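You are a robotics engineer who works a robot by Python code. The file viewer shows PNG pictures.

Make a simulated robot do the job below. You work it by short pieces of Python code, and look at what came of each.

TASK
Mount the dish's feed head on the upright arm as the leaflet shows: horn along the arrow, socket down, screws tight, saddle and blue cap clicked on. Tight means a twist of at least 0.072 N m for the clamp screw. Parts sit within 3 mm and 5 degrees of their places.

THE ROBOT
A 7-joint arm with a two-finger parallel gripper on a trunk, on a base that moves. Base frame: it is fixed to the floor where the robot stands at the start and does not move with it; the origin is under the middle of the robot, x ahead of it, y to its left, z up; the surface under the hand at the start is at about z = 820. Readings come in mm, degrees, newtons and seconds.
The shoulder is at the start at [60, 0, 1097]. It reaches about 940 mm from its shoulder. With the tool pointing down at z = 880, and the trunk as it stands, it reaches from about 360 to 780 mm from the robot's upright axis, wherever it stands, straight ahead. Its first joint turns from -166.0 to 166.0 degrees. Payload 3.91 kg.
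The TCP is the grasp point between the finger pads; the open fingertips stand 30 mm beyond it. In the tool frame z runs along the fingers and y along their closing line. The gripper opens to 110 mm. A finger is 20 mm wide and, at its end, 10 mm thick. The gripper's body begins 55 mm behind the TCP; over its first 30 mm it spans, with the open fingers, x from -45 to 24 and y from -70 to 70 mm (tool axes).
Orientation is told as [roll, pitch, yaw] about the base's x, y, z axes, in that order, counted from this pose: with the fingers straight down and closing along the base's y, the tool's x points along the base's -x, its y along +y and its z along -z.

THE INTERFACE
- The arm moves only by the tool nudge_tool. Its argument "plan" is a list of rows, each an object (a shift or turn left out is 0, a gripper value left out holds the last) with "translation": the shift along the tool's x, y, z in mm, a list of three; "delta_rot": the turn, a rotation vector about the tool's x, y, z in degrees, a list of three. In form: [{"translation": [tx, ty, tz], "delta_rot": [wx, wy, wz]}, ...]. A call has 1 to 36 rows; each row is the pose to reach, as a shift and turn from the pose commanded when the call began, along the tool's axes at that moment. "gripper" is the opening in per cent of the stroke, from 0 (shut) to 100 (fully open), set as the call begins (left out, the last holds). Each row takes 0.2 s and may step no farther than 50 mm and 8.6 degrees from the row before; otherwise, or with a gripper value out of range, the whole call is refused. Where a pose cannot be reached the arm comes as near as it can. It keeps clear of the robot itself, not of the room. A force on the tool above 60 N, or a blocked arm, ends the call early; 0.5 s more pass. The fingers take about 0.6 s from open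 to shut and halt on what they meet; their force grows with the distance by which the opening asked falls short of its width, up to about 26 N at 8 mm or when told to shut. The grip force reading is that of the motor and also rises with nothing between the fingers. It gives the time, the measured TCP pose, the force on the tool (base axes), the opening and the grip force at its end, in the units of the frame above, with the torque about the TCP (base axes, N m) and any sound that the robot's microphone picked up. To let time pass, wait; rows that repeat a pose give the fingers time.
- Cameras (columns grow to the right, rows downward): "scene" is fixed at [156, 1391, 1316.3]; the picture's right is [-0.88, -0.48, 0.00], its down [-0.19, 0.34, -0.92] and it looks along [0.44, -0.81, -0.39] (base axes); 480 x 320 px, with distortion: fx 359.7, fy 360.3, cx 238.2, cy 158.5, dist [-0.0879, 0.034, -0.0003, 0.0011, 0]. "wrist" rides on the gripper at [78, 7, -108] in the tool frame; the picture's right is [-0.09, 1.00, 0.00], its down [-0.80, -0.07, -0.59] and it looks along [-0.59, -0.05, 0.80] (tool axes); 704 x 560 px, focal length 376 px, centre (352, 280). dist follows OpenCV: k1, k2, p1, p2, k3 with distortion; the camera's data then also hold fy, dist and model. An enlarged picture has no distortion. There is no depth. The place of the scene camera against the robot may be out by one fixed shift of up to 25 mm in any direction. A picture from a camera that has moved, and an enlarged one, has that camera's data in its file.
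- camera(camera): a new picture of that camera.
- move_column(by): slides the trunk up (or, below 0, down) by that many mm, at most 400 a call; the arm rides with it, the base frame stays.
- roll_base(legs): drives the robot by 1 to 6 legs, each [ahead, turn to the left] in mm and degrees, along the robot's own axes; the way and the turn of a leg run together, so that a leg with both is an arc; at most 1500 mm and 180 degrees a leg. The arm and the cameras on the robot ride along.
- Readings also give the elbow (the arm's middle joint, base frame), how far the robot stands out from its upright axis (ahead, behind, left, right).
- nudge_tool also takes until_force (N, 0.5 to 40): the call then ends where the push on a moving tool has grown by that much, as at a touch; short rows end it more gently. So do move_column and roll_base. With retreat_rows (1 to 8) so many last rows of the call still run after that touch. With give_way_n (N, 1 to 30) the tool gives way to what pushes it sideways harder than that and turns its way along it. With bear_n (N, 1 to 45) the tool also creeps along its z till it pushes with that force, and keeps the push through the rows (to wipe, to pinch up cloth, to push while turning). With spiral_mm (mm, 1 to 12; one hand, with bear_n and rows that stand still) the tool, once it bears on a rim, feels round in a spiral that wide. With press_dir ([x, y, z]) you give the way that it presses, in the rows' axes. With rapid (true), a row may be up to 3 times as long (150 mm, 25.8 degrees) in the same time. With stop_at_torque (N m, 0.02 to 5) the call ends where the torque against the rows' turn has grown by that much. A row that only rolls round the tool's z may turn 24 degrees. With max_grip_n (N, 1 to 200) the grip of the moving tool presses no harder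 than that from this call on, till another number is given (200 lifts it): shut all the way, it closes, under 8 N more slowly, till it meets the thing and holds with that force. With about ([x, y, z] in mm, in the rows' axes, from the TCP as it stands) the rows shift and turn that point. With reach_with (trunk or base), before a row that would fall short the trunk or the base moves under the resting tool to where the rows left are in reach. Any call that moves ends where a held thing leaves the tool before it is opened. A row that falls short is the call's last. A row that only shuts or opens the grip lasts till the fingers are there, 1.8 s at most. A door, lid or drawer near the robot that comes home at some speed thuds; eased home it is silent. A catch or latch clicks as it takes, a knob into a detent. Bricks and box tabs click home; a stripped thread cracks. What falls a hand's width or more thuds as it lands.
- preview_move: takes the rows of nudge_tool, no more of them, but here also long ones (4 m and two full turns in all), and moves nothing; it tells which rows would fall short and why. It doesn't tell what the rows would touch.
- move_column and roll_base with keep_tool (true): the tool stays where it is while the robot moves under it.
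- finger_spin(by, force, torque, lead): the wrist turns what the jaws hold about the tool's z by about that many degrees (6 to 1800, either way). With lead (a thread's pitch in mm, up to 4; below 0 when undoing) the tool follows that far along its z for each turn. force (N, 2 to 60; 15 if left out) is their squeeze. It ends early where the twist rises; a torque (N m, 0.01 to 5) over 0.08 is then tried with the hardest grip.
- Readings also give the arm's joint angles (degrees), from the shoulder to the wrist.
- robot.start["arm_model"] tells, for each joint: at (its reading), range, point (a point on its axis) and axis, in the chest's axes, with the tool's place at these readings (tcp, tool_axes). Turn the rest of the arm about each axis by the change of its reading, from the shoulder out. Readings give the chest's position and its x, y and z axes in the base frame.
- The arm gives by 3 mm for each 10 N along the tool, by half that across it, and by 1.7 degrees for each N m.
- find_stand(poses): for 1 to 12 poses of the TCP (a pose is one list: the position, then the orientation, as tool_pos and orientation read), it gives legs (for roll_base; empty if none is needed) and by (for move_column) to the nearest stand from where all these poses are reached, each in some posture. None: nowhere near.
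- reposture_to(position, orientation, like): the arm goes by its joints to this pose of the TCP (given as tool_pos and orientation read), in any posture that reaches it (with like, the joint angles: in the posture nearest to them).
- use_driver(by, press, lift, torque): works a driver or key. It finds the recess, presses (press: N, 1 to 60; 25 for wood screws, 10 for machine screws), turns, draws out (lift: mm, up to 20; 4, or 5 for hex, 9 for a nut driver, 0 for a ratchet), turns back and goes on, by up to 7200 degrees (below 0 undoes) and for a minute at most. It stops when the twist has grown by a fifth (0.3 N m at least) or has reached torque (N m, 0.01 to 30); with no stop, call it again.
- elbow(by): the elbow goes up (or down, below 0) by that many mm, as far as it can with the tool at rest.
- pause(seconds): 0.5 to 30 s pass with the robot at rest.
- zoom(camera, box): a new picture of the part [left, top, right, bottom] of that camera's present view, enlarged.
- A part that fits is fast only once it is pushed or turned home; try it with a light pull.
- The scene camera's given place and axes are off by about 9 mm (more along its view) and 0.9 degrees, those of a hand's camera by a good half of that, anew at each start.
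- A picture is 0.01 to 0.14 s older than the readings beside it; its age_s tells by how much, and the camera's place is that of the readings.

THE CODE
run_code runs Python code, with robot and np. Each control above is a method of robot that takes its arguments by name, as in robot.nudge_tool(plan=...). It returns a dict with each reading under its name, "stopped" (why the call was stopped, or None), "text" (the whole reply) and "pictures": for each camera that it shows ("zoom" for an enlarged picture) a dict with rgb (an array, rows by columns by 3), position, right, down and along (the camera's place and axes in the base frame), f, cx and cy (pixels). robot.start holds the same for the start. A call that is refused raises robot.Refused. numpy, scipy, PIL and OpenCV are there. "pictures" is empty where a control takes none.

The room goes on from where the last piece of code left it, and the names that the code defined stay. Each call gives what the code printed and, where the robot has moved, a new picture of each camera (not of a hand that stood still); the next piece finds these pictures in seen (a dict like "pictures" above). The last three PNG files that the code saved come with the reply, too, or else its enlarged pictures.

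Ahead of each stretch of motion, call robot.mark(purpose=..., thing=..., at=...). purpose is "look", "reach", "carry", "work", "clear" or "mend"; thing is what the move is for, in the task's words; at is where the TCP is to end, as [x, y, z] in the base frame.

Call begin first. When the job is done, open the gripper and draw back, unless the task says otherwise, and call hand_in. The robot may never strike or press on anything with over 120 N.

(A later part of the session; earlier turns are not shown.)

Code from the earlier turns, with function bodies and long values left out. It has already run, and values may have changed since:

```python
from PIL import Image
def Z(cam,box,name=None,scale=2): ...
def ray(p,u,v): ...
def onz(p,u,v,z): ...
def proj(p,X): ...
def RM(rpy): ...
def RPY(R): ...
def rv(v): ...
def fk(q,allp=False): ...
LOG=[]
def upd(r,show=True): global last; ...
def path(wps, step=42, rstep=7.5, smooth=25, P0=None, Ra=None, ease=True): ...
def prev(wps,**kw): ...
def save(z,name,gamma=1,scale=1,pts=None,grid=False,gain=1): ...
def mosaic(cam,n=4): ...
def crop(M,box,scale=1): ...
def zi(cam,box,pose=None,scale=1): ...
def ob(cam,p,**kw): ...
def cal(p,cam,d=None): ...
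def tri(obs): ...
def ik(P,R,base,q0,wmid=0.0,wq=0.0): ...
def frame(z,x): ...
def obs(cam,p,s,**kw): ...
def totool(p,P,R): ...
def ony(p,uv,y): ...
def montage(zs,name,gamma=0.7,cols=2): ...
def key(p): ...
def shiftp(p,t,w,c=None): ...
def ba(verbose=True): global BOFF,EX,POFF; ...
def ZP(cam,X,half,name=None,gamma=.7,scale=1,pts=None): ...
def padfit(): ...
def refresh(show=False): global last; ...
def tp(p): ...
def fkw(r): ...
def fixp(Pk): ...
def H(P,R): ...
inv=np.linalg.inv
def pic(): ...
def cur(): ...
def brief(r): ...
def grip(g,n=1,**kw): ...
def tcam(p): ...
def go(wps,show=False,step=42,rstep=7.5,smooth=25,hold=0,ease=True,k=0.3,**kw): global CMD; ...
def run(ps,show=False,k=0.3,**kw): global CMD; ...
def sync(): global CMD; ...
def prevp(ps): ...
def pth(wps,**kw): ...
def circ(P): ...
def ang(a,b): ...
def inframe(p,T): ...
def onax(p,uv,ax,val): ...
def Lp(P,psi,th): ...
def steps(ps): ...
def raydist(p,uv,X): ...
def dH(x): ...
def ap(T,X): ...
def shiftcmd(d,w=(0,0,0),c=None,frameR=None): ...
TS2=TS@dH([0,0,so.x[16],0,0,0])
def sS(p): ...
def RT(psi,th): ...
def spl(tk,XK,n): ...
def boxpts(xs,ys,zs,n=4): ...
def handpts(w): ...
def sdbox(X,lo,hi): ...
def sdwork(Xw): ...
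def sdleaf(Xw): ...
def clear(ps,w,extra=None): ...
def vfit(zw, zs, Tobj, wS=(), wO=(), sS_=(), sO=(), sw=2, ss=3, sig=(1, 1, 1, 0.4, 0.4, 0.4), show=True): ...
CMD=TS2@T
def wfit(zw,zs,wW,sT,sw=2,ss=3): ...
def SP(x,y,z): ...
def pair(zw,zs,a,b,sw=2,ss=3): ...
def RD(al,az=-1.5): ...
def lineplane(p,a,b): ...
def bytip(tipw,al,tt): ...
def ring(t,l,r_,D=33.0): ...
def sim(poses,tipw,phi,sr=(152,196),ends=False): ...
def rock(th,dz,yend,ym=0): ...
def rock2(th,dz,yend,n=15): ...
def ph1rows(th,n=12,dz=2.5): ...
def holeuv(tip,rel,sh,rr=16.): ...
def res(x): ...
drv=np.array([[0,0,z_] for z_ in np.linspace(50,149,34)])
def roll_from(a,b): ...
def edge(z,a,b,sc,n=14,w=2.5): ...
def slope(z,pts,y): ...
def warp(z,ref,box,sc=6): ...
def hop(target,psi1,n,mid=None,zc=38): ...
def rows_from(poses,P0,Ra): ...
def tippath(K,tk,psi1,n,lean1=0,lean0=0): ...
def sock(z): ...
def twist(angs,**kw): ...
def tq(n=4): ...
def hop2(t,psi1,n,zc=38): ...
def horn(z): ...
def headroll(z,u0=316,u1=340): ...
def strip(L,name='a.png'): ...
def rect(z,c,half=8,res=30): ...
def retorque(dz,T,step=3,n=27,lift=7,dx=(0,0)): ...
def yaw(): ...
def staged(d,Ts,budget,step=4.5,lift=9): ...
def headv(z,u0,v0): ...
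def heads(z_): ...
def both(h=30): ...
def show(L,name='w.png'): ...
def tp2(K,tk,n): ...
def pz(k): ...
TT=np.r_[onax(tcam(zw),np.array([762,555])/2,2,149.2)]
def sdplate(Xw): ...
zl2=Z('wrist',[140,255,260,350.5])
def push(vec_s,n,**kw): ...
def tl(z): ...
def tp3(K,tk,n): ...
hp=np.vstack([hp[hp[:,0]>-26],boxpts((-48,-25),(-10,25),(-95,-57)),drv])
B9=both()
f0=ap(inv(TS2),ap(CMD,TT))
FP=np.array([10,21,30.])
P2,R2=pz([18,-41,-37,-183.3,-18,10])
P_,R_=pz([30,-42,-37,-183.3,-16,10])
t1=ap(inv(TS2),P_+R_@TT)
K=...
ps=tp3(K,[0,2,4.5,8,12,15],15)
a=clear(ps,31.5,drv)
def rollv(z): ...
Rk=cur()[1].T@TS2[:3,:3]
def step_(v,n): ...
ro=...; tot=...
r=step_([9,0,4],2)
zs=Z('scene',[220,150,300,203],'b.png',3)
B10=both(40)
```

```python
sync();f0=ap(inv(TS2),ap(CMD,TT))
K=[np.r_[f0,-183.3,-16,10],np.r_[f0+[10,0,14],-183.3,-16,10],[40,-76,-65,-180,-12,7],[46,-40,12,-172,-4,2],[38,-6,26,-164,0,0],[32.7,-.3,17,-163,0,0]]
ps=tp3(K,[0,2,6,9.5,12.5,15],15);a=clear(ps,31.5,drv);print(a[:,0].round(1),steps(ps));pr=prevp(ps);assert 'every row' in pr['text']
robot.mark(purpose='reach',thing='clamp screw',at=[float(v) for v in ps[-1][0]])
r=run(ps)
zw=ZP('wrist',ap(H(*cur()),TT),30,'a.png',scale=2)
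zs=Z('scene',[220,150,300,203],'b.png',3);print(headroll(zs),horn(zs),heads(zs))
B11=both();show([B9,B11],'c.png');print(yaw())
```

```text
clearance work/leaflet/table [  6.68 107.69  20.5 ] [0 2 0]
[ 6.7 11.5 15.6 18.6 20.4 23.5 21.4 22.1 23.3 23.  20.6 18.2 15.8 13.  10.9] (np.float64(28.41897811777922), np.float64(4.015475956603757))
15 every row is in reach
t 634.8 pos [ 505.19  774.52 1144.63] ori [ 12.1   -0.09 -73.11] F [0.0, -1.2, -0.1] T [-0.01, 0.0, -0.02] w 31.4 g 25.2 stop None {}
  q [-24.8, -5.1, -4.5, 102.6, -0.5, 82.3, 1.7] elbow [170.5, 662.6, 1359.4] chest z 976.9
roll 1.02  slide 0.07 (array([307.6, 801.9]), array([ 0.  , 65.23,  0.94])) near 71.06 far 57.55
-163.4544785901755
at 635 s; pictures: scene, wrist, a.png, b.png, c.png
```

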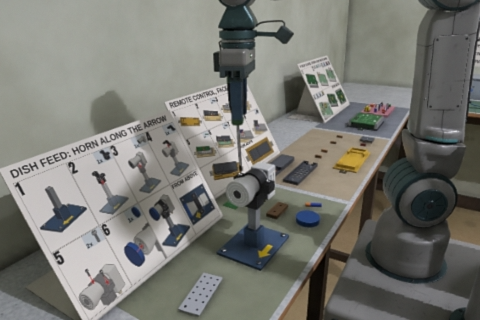

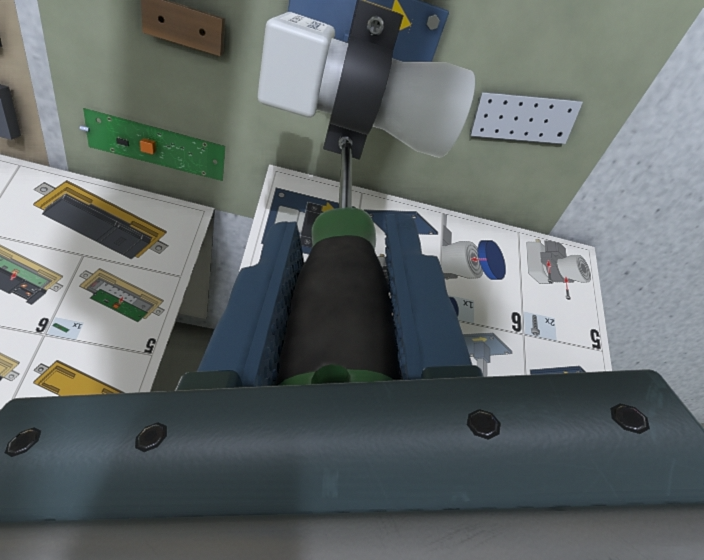

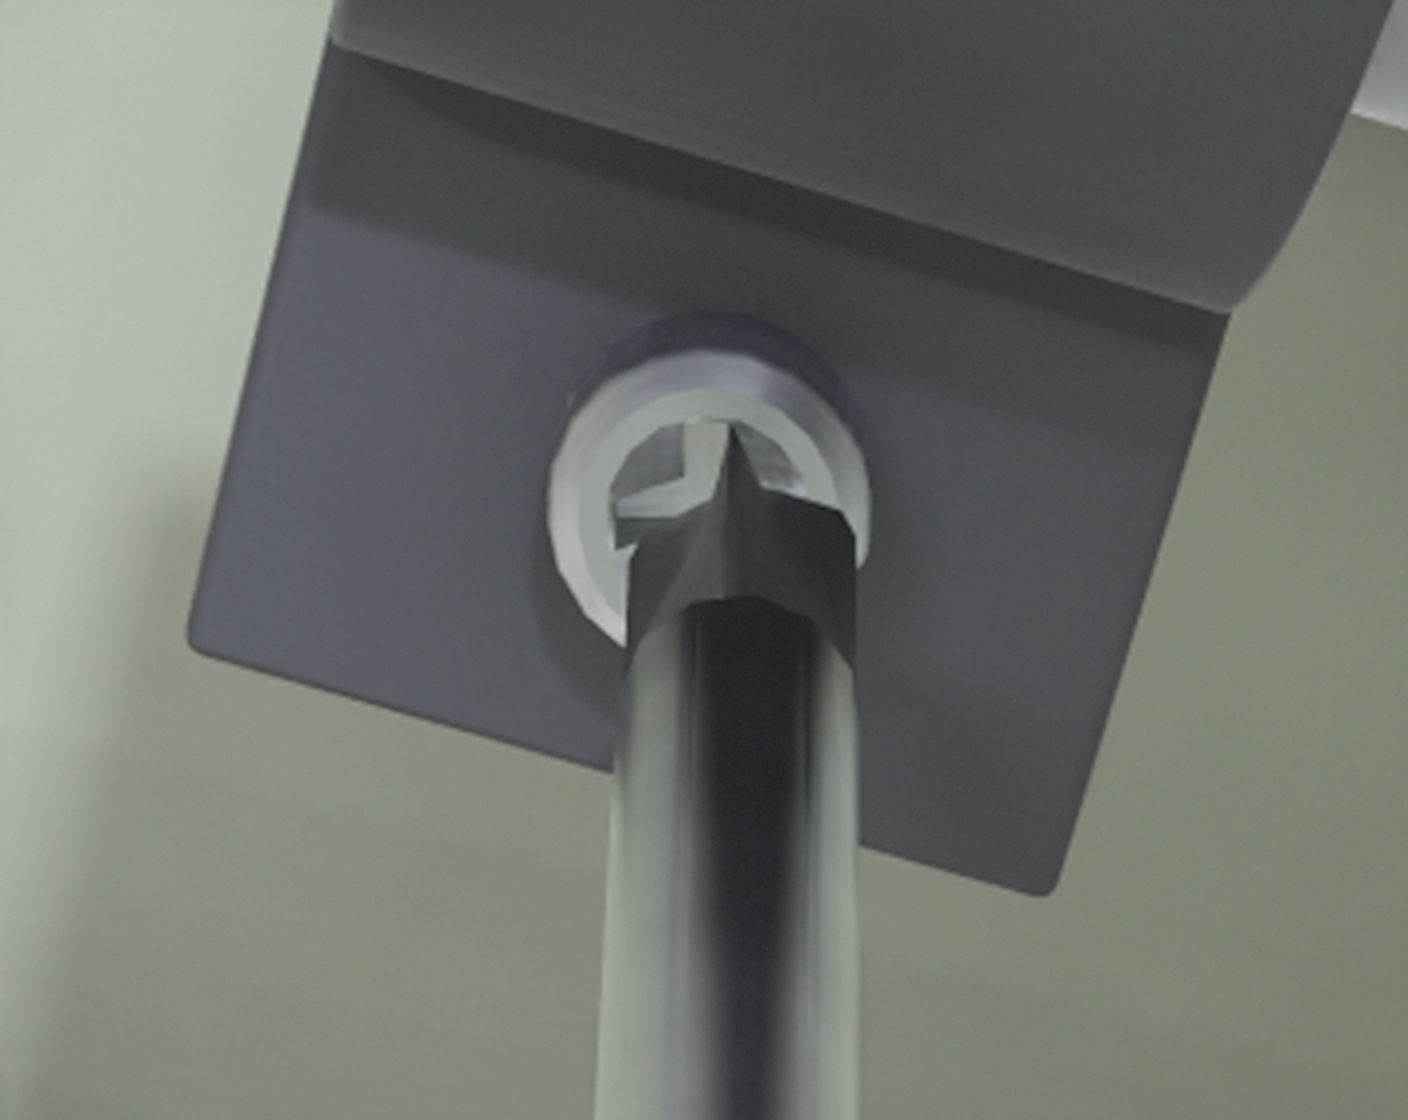

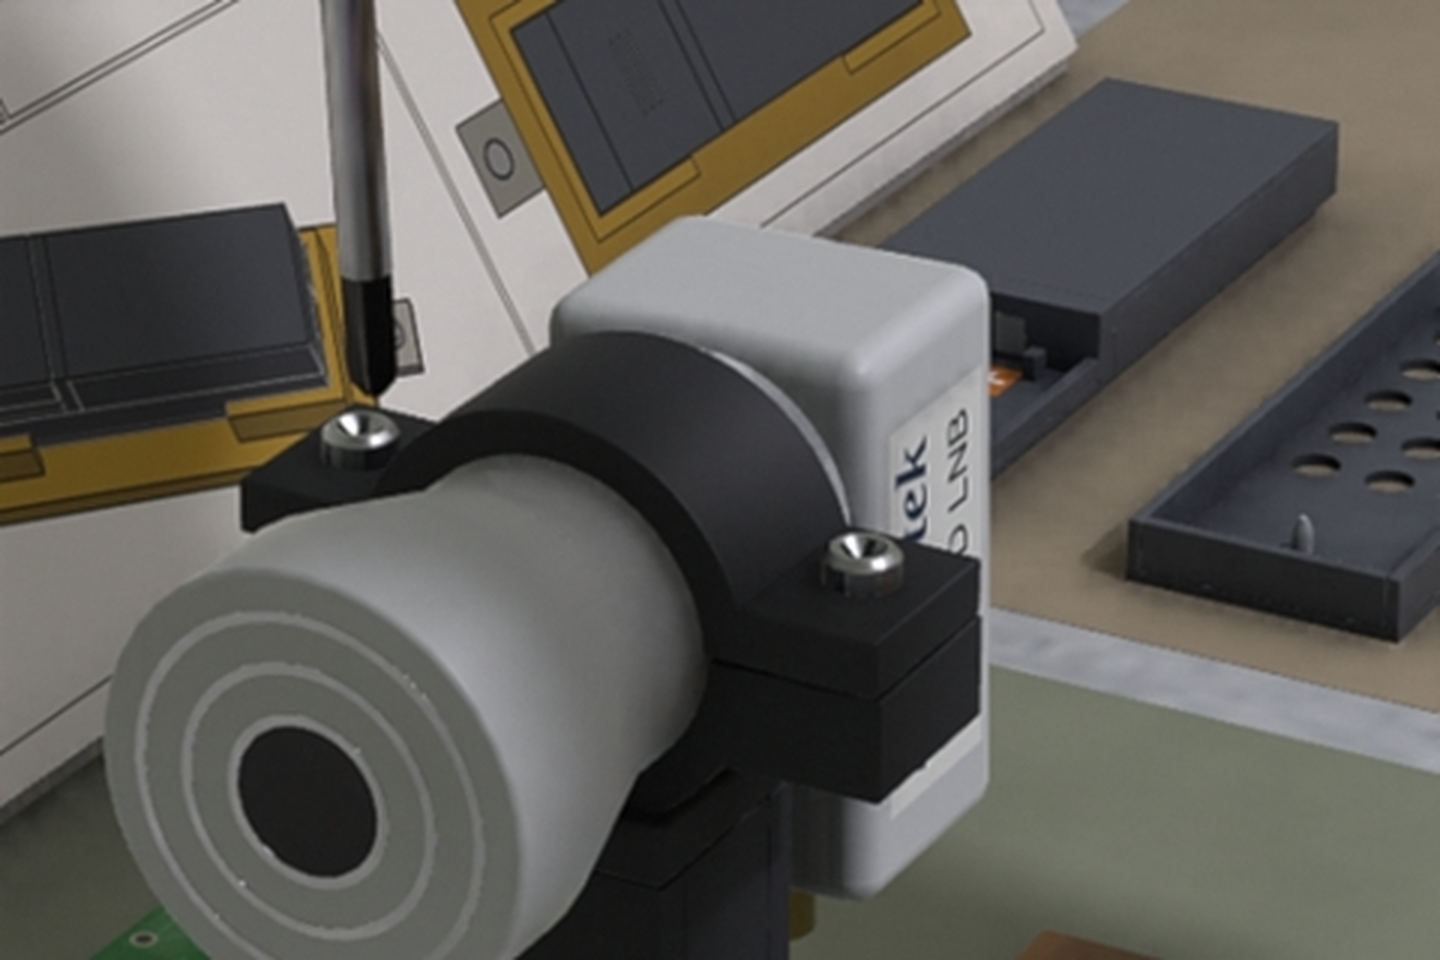

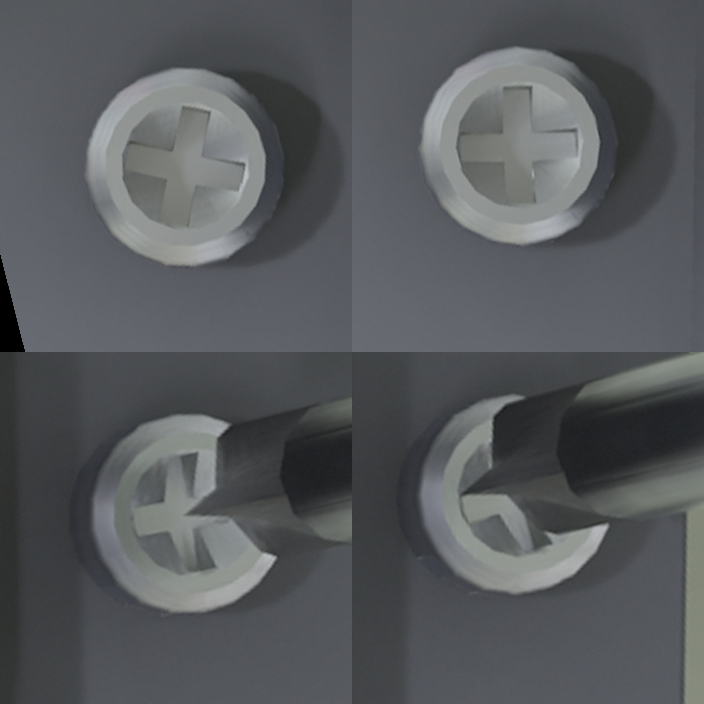

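```python
Xt,e1=pair(zw,zs,(742,517),(371,394));Xh,e2=pair(zw,zs,(710,517),(360,425));sync();d=CMD[:3,:3].T@TS2[:3,:3]@(Xh-Xt);print(Xt,Xh,e1,e2,d,yaw())
assert np.hypot(d[0],d[1])<2.8 and 1.5<d[2]<5.5
robot.mark(purpose='work',thing='clamp screw',at=[float(v) for v in CMD[:3,3]+[0,0,-7]])
staged(d,[.09,.13],150)
zs=Z('scene',[220,150,300,203],'b.png',3);print(headroll(zs),horn(zs),heads(zs))
B12=both();show([B9,B11,B12],'c.png');print(yaw())
```

```text
[30.38  2.01 17.63] [32.13  1.5  13.03] [-0.08  0.2  -0.01] [-0.03  0.07 -0.  ] [-1.47 -1.08  4.61] -163.4544785901755
T 0.09 turned 143.9 642.5 [-2.5, 0.2, 9.9] [0.1, 0.37, -0.02] None []
t 643.3 pos [ 508.73  771.34 1143.66] ori [ 11.84   0.16 147.06] F [-0.2, -0.4, -0.9] T [-0.01, -0.01, -0.01] w 31.4 g 24.9 stop None {}
[-16.4, -4.7, 2.6, 102.4, 0.2, 82.0, 140.2]
roll 1.08  slide 0.64 (array([313.4, 802.6]), array([ 0.  , 64.07,  0.32])) near 70.76 far 57.84
56.68008003418497
at 645 s; pictures: scene, wrist, b.png, c.png
```

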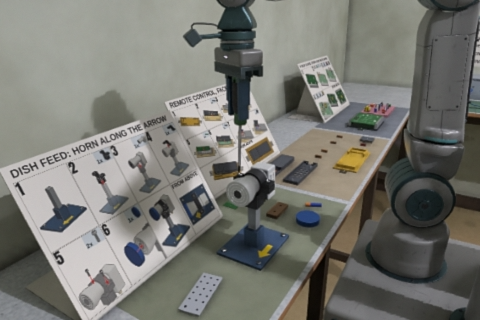

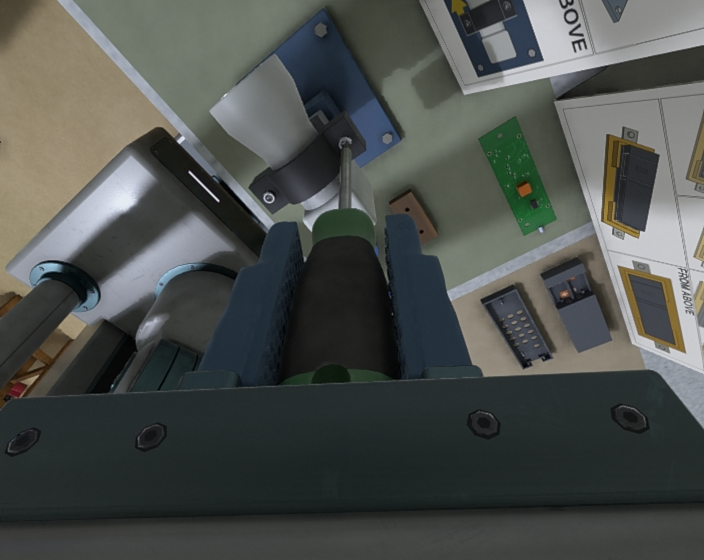

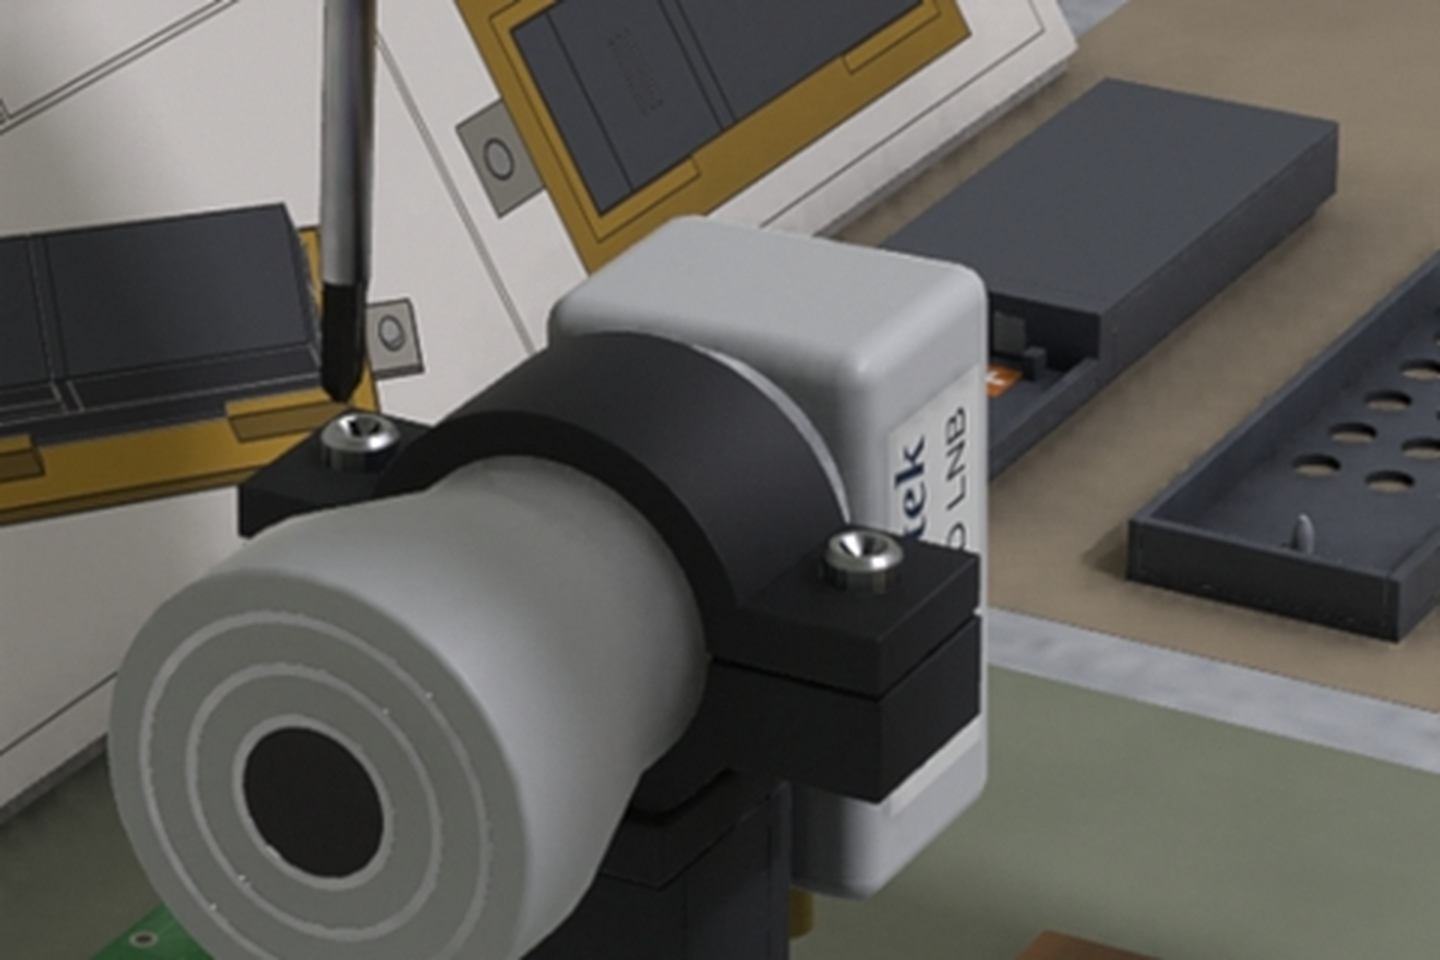

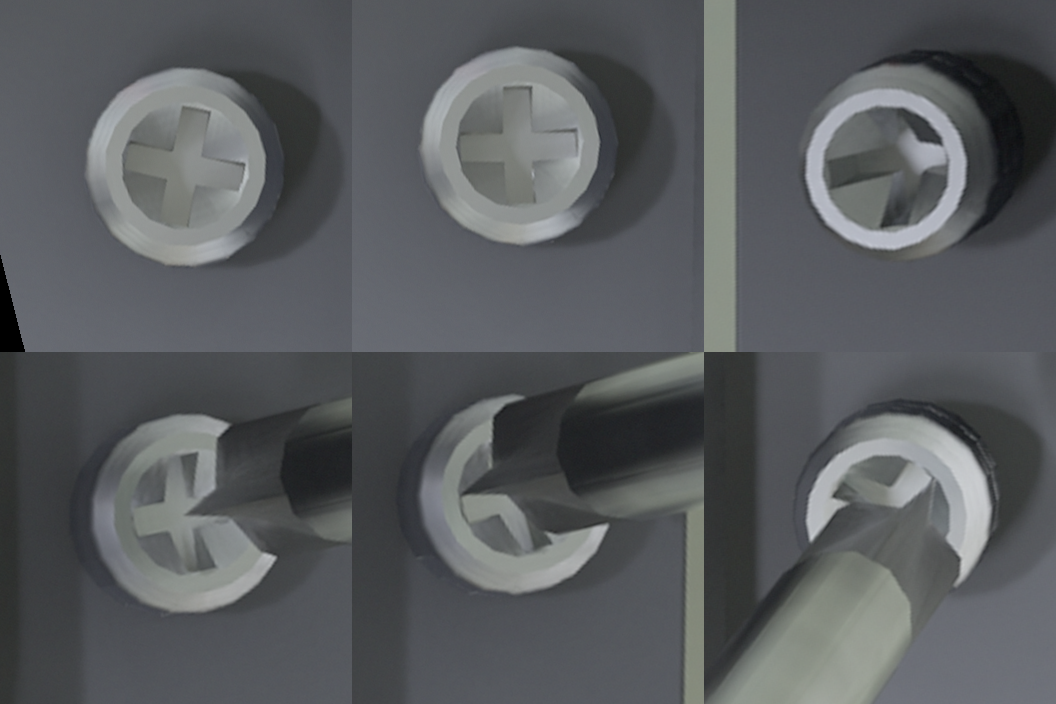

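```python
sync();ps=hop([-33,0,16.5],275,28);print(steps(ps));a=clear(ps,31.5,drv);pr=prevp(ps);assert 'every row' in pr['text']
robot.mark(purpose='reach',thing='clamp screw',at=[float(v) for v in ps[-1][0]])
r=run(ps)
zw=ZP('wrist',ap(H(*cur()),TT),30,'a.png',scale=2)
zs=Z('scene',[220,150,300,203],'b.png',3);print(headroll(zs),horn(zs),heads(zs))
B13=both();show([B11,B12,B13],'c.png');print(yaw())
```

```text
(np.float64(6.2107081045593535), np.float64(8.085922961696905))
clearance work/leaflet/table [ 13.74 162.24 175.37] [27  0 27]
28 every row is in reach
t 650.5 pos [ 438.43  773.3  1143.34] ori [11.77  0.32  5.45] F [-0.8, 0.2, -1.2] T [-0.02, -0.02, 0.02] w 31.4 g 24.8 stop None {}
  q [-39.3, -14.4, -12.1, 111.0, -3.1, 83.5, -69.2] elbow [122.4, 620.2, 1350.0] chest z 975.3
roll 1.04  slide 0.71 (array([313.3, 802.9]), array([ 0.  , 64.08,  0.28])) near 70.76 far 57.84
-84.8893468531676
at 650 s; pictures: scene, wrist, a.png, b.png, c.png
```

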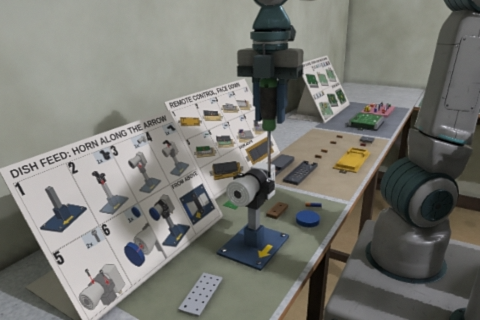

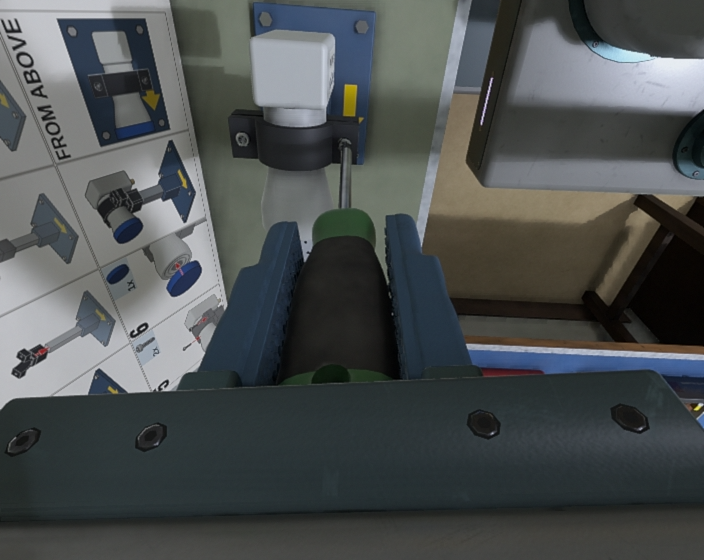

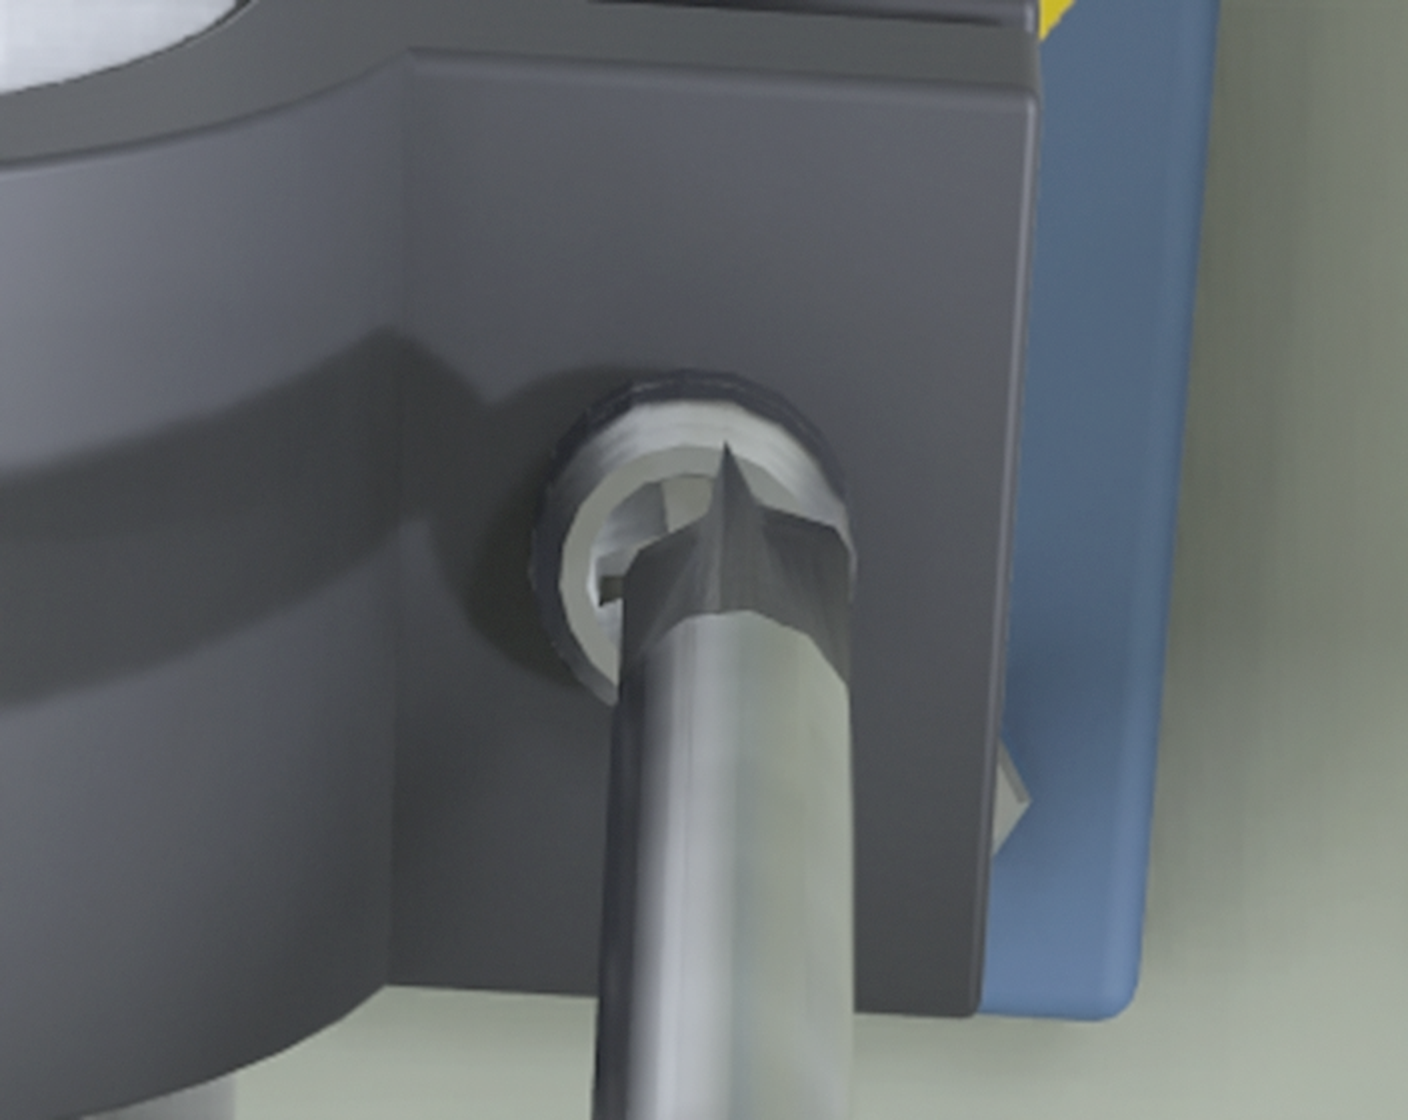

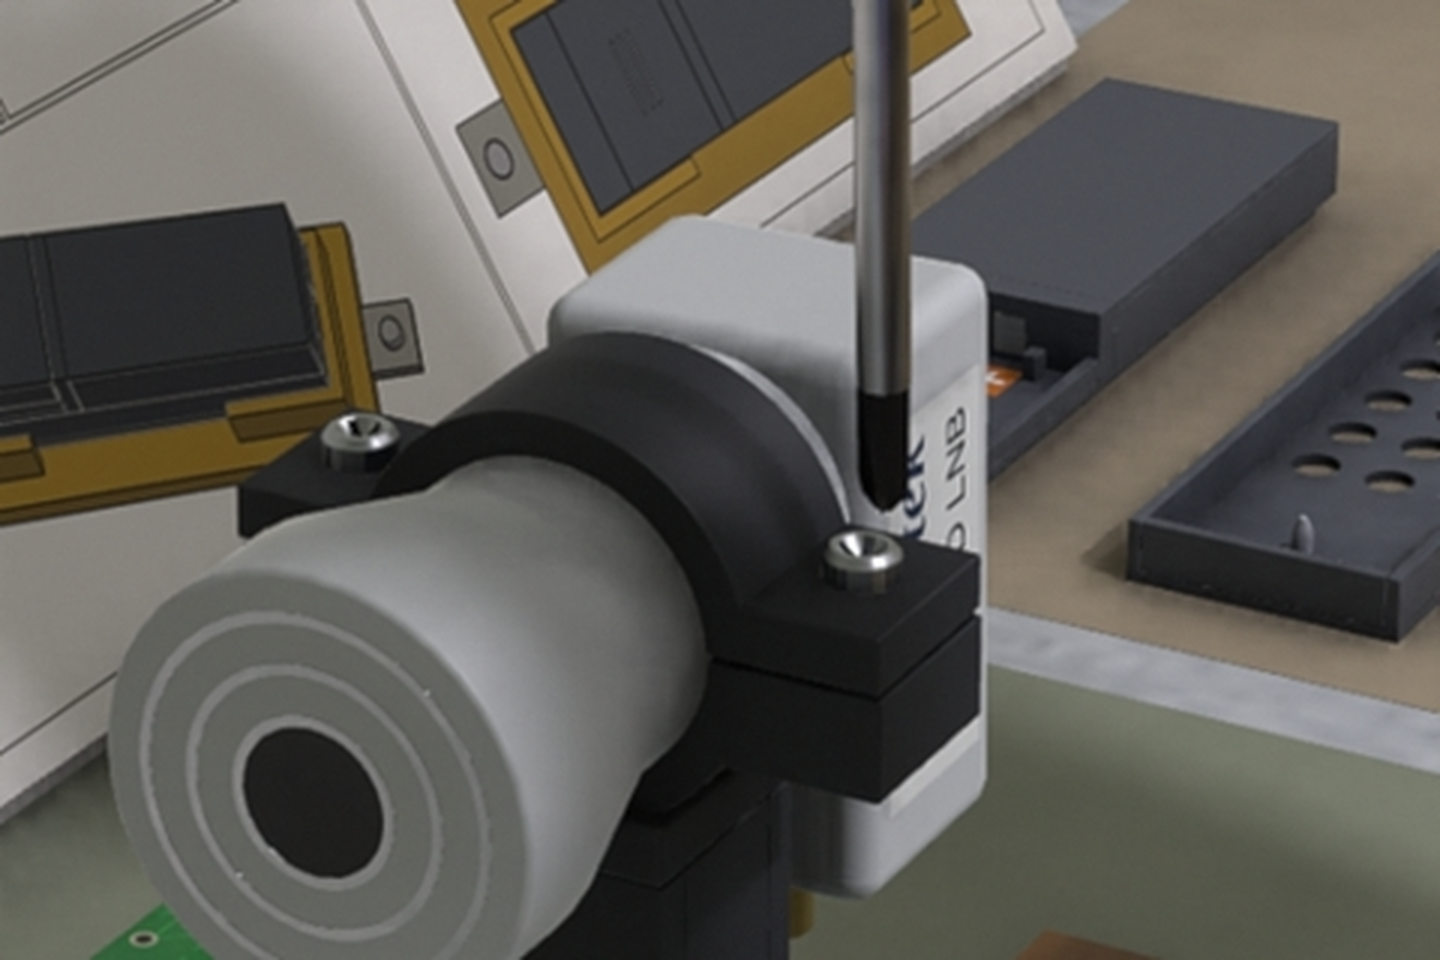

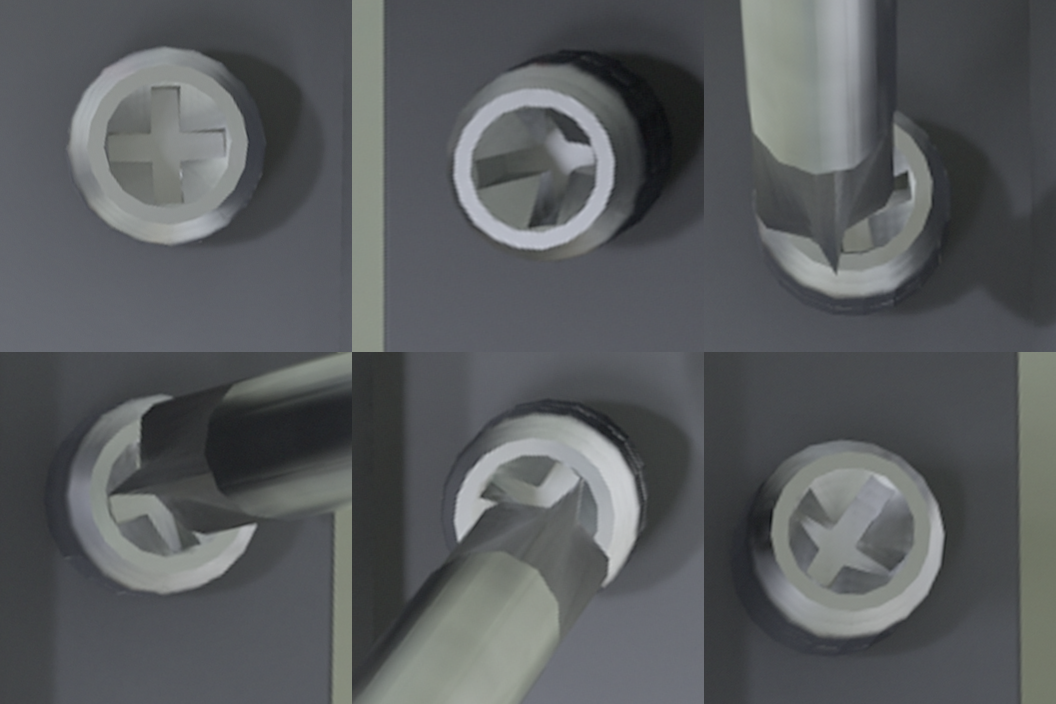

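```python
def brisk(d,T,budget,step=13.,lift=11):
    y0=yaw();base=[float(d[0]),float(d[1]),float(d[2]+3)]
    def mk(step,ret):
        rows=[dict(translation=[base[0],base[1],base[2]*t],delta_rot=[0,0,0]) for t in (.3,.7,1,1)]
        n=int(min(30,budget/step));rows+=[dict(translation=base,delta_rot=[0,0,float(step*(i-.4))]) for i in range(1,n+1)]
        a=rows[-1]['delta_rot'][2]
        if ret: rows+=[dict(translation=[base[0],base[1],base[2]-lift*t],delta_rot=[0,0,a-b]) for t,b in ((.5,2),(1,4))]
        return rows
    for st,ret in ((step,True),(step,False),(8.5,True),(8.5,False)):
        try:
            r=upd(robot.nudge_tool(plan=mk(st,ret),about=[float(v) for v in TT],bear_n=10,stop_at_torque=T,**({'retreat_rows':2} if ret else {})),False);break
        except robot.Refused as e: print('refused',st,ret,e)
    z_=ap(inv(TS2),np.array(r['tool_pos']))[2]-TT[2];r1=r
    if z_<15:
        r=upd(robot.nudge_tool(plan=[dict(translation=[0,0,-float((19-z_)*t)],delta_rot=[0,0,-a]) for t,a in ((.5,2),(1,4))],about=[float(v) for v in TT]),False)
    print(st,ret,'t',r1['t'],'tip z',z_,r1['force'],r1['ft_torque'],r1['stopped']);brief(r1);brief(r);sync();print('turned',(y0-yaw()+30)%360-30+4,r['joint angles'])
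Xt,e1=pair(zw,zs,(735,532),(885,511));Xh,e2=pair(zw,zs,(693,575),(863,546));sync();d=CMD[:3,:3].T@TS2[:3,:3]@(Xh-Xt);print(Xt,Xh,e1,e2,d,yaw())
assert np.hypot(d[0],d[1])<3.2 and 1.5<d[2]<5.5
robot.mark(purpose='work',thing='clamp screw',at=[float(v) for v in CMD[:3,3]+[0,0,-7]])
brisk(d,.11,228)
zs=Z('scene',[220,150,300,203],'b.png',3);print(headroll(zs),horn(zs),heads(zs))
B14=both();show([B11,B13,B14],'c.png');print(yaw())
```

```text
[-34.98  -2.88  15.42] [-33.73  -0.44  11.76] [ 0.2  -0.42 -0.13] [ 0.28 -0.59 -0.18] [-2.25 -1.62  3.64] -84.8893468531676
refused 13.0 True retreat_rows goes with until_force, without reach_with, and is less than the rows
13.0 False t 655.2 tip z 8.132193058699102 [-1.1, -0.6, 7.3] [-0.25, 0.26, 0.03] None
t 655.2 pos [ 444.13  775.09 1143.69] ori [ 12.    -0.02 153.7 ] F [-1.1, -0.6, 7.3] T [-0.25, 0.26, 0.03] w 31.4 g 25.8 stop None {}
t 656.1 pos [ 444.13  775.   1143.69] ori [ 12.    -0.02 153.7 ] F [-0.1, 0.2, -0.4] T [0.0, 0.03, -0.02] w 31.6 g 25.0 stop None {}
turned 215.75271826741016 [-4.8, -14.1, 14.9, 110.5, 3.6, 83.2, 133.4]
roll -1.03  slide -0.38 (array([320. , 798.2]), array([ 0.  , 62.72,  0.22])) near 71.14 far 57.56
63.34753604296482
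at 657 s; pictures: scene, wrist, b.png, c.png
```

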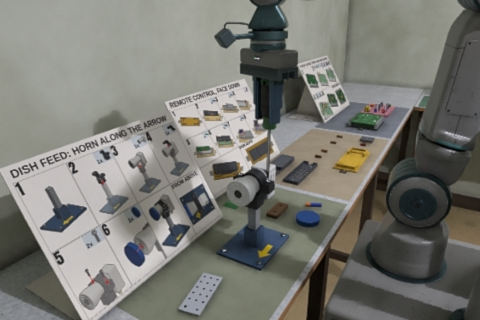

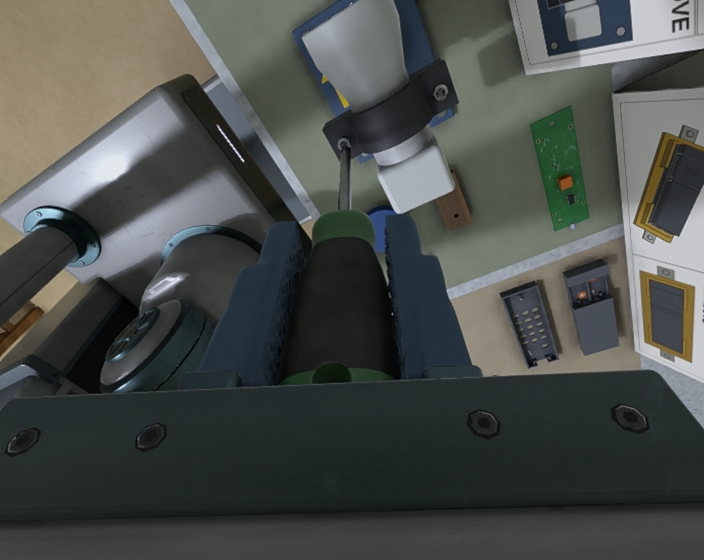

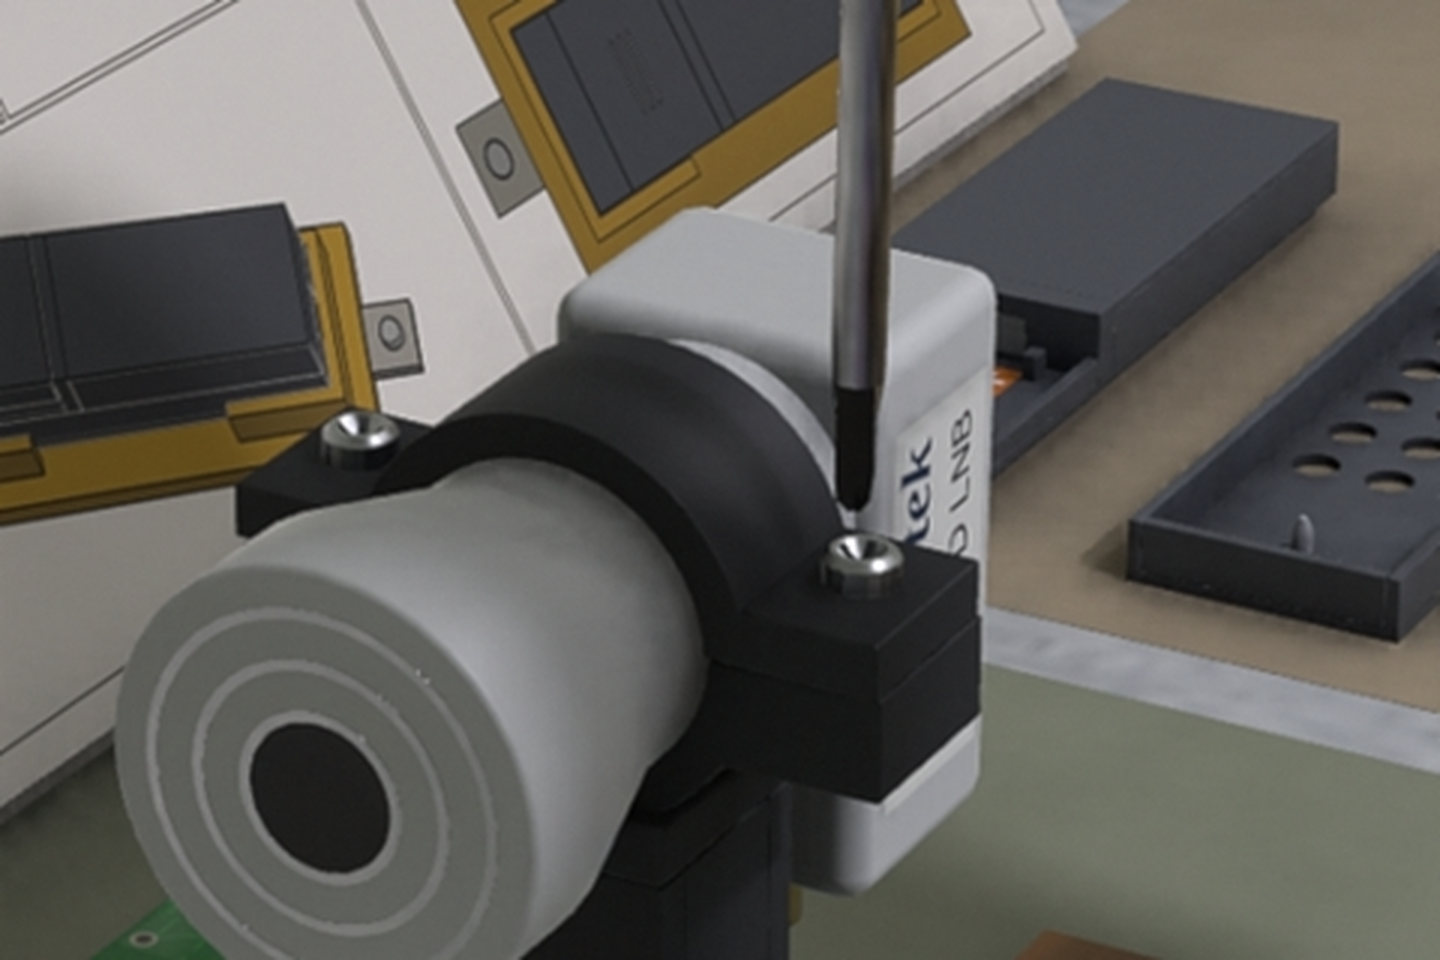

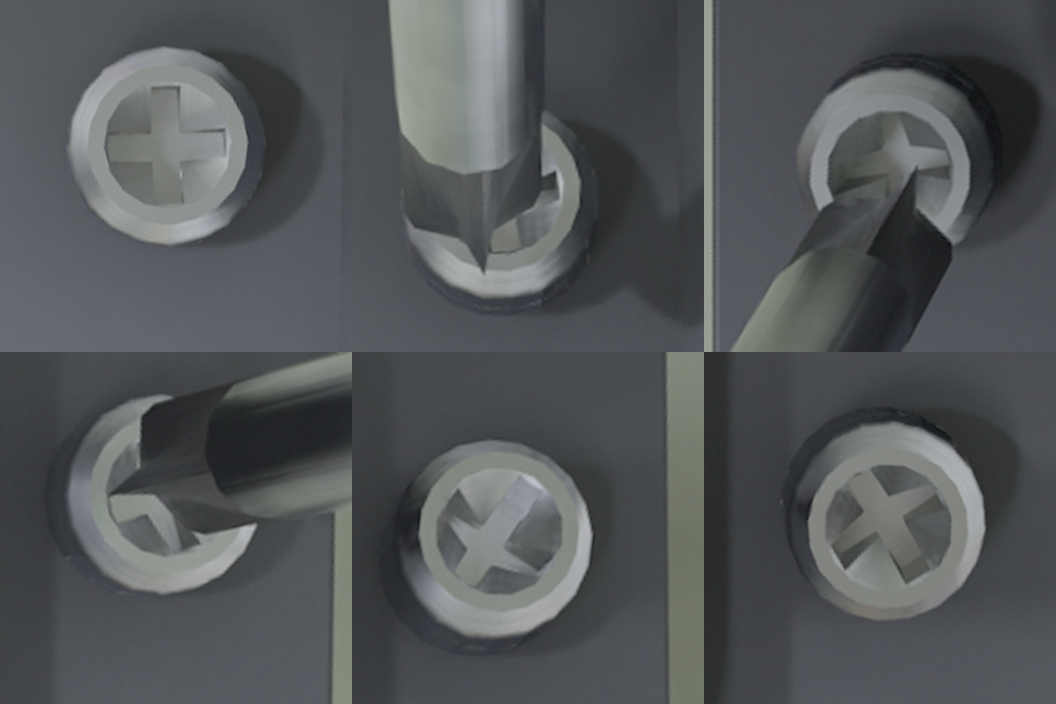

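```python
im=np.rot90(zl2['rgb'],-1)[250:400,220:370];a=Image.fromarray(np.ascontiguousarray(im)).resize((900,900),Image.BICUBIC);a.save('a.png')
z1=ZP('wrist',SP(-33,5,4),45);z2=ZP('wrist',SP(33,5,4),45)
g=lambda x:(255*(x/255.)**.55).astype(np.uint8)
Image.fromarray(g(np.hstack([z1['rgb'],z2['rgb']]))).save('b.png')
s1=np.mean([Z('scene',[220,150,300,203])['rgb'] for i in range(4)],0)
Image.fromarray(g(np.hstack([s1[125:205,65:145],s1[170:250,255:335]]))).resize((1600,800),Image.BICUBIC).save('c.png')
print([ (l['t'],k,v) for l in LOG for k,v in l.items() if k not in robot.start and not k.startswith('joints allow') and k!='turned'])
```

```text
[(37.4, 'mean force', [-0.27, 0.15, 0.6]), (43.7, 'mean force', [0.02, -0.43, -0.7]), (47.2, 'heard', 'snap'), (47.2, 'stopped in row 15', "the force on the tool changed by as much as was asked; the commanded pose now lies on the row's line, as far along as the tool got"), (48.0, 'mean force', [2.47, -2.9, -8.35]), (49.2, 'mean force', [0.19, 0.03, -0.04]), (56.3, 'mean force', [-0.05, 0.21, 0.6]), (70.7, 'stopped in row 8', "the force on the tool changed by as much as was asked; the commanded pose now lies on the row's line, as far along as the tool got"), (71.2, 'mean force', [-0.13, 0.2, 0.34]), (83.9, 'mean force', [0.09, -0.39, 0.15]), (90.2, 'mean force', [0.03, -0.23, 0.26]), (93.0, 'stopped in row 4', "the force on the tool changed by as much as was asked; the commanded pose now lies on the row's line, as far along as the tool got"), (93.6, 'mean force', [-0.11, 0.01, 0.35]), (101.1, 'mean force', [-0.24, 0.04, 0.11]), (104.5, 'mean force', [-0.09, 0.24, -0.82]), (106.0, 'mean force', [0.03, 0.13, -0.26]), (109.6, 'stopped in row 8', "the force on the tool changed by as much as was asked; the commanded pose now lies on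 the row's line, as far along as the tool got"), (111.1, 'mean force', [-0.08, -0.54, 0.13]), (116.1, 'mean force', [0.15, 0.17, 0.4]), (116.8, 'mean force', [-0.12, -0.48, 0.14]), (120.4, 'mean force', [0.33, 0.59, -0.42]), (121.8, 'mean force', [0.06, -0.29, -0.04]), (126.4, 'mean force', [0.07, -0.26, -0.24]), (135.4, 'mean force', [0.04, 0.09, 0.3]), (139.2, 'mean force', [-0.07, -0.43, -0.77]), (141.1, 'stopped in row 7', "the force on the tool changed by as much as was asked; the commanded pose now lies on the row's line, as far along as the tool got"), (154.3, 'stopped in row 2', "the force on the tool changed by as much as was asked; the commanded pose now lies on the row's line, as far along as the tool got"), (157.3, 'mean force', [-0.23, 3.47, 9.74]), (370.9, 'stopped in row 11', 'the torque grew by the amount asked; the commanded pose is now the measured one'), (371.6, 'mean force', [0.04, -0.07, 0.12]), (372.2, 'mean force', [0.18, -0.28, 0.16]), (372.7, 'mean force', [0.16, -0.49, 0.04]), (383.3, 'mean force', [0.11, 0.15, -1.02]), (385.3, 'mean force', [-0.03, 0.27, -0.99]), (392.8, 'mean force', [1.88, 14.13, -3.42]), (478.6, 'mean force', [-0.15, -0.02, -0.74]), (480.1, 'mean force', [-0.17, 0.07, -0.77]), (485.4, 'stopped in row 10', 'the torque grew by the amount asked; the commanded pose is now the measured one'), (512.9, 'stopped in row 34', 'the torque grew by the amount asked; the commanded pose is now the measured one'), (514.0, 'stopped in row 4', 'the torque grew by the amount asked; the commanded pose is now the measured one'), (515.9, 'stopped in row 5', 'the torque grew by the amount asked; the commanded pose is now the measured one'), (518.0, 'mean force', [-0.04, -0.03, -1.1]), (557.1, 'mean force', [0.49, -1.35, 24.7]), (564.2, 'stopped in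 row 12', 'the torque grew by the amount asked; the commanded pose is now the measured one'), (569.7, 'stopped in row 16', 'the torque grew by the amount asked; the commanded pose is now the measured one'), (587.0, 'stopped in row 7', 'the torque grew by the amount asked; the commanded pose is now the measured one'), (589.7, 'stopped in row 6', 'the torque grew by the amount asked; the commanded pose is now the measured one'), (595.3, 'stopped in row 8', 'the torque grew by the amount asked; the commanded pose is now the measured one'), (598.9, 'stopped in row 7', 'the torque grew by the amount asked; the commanded pose is now the measured one')]
at 657 s; pictures: a.png, b.png, c.png
```

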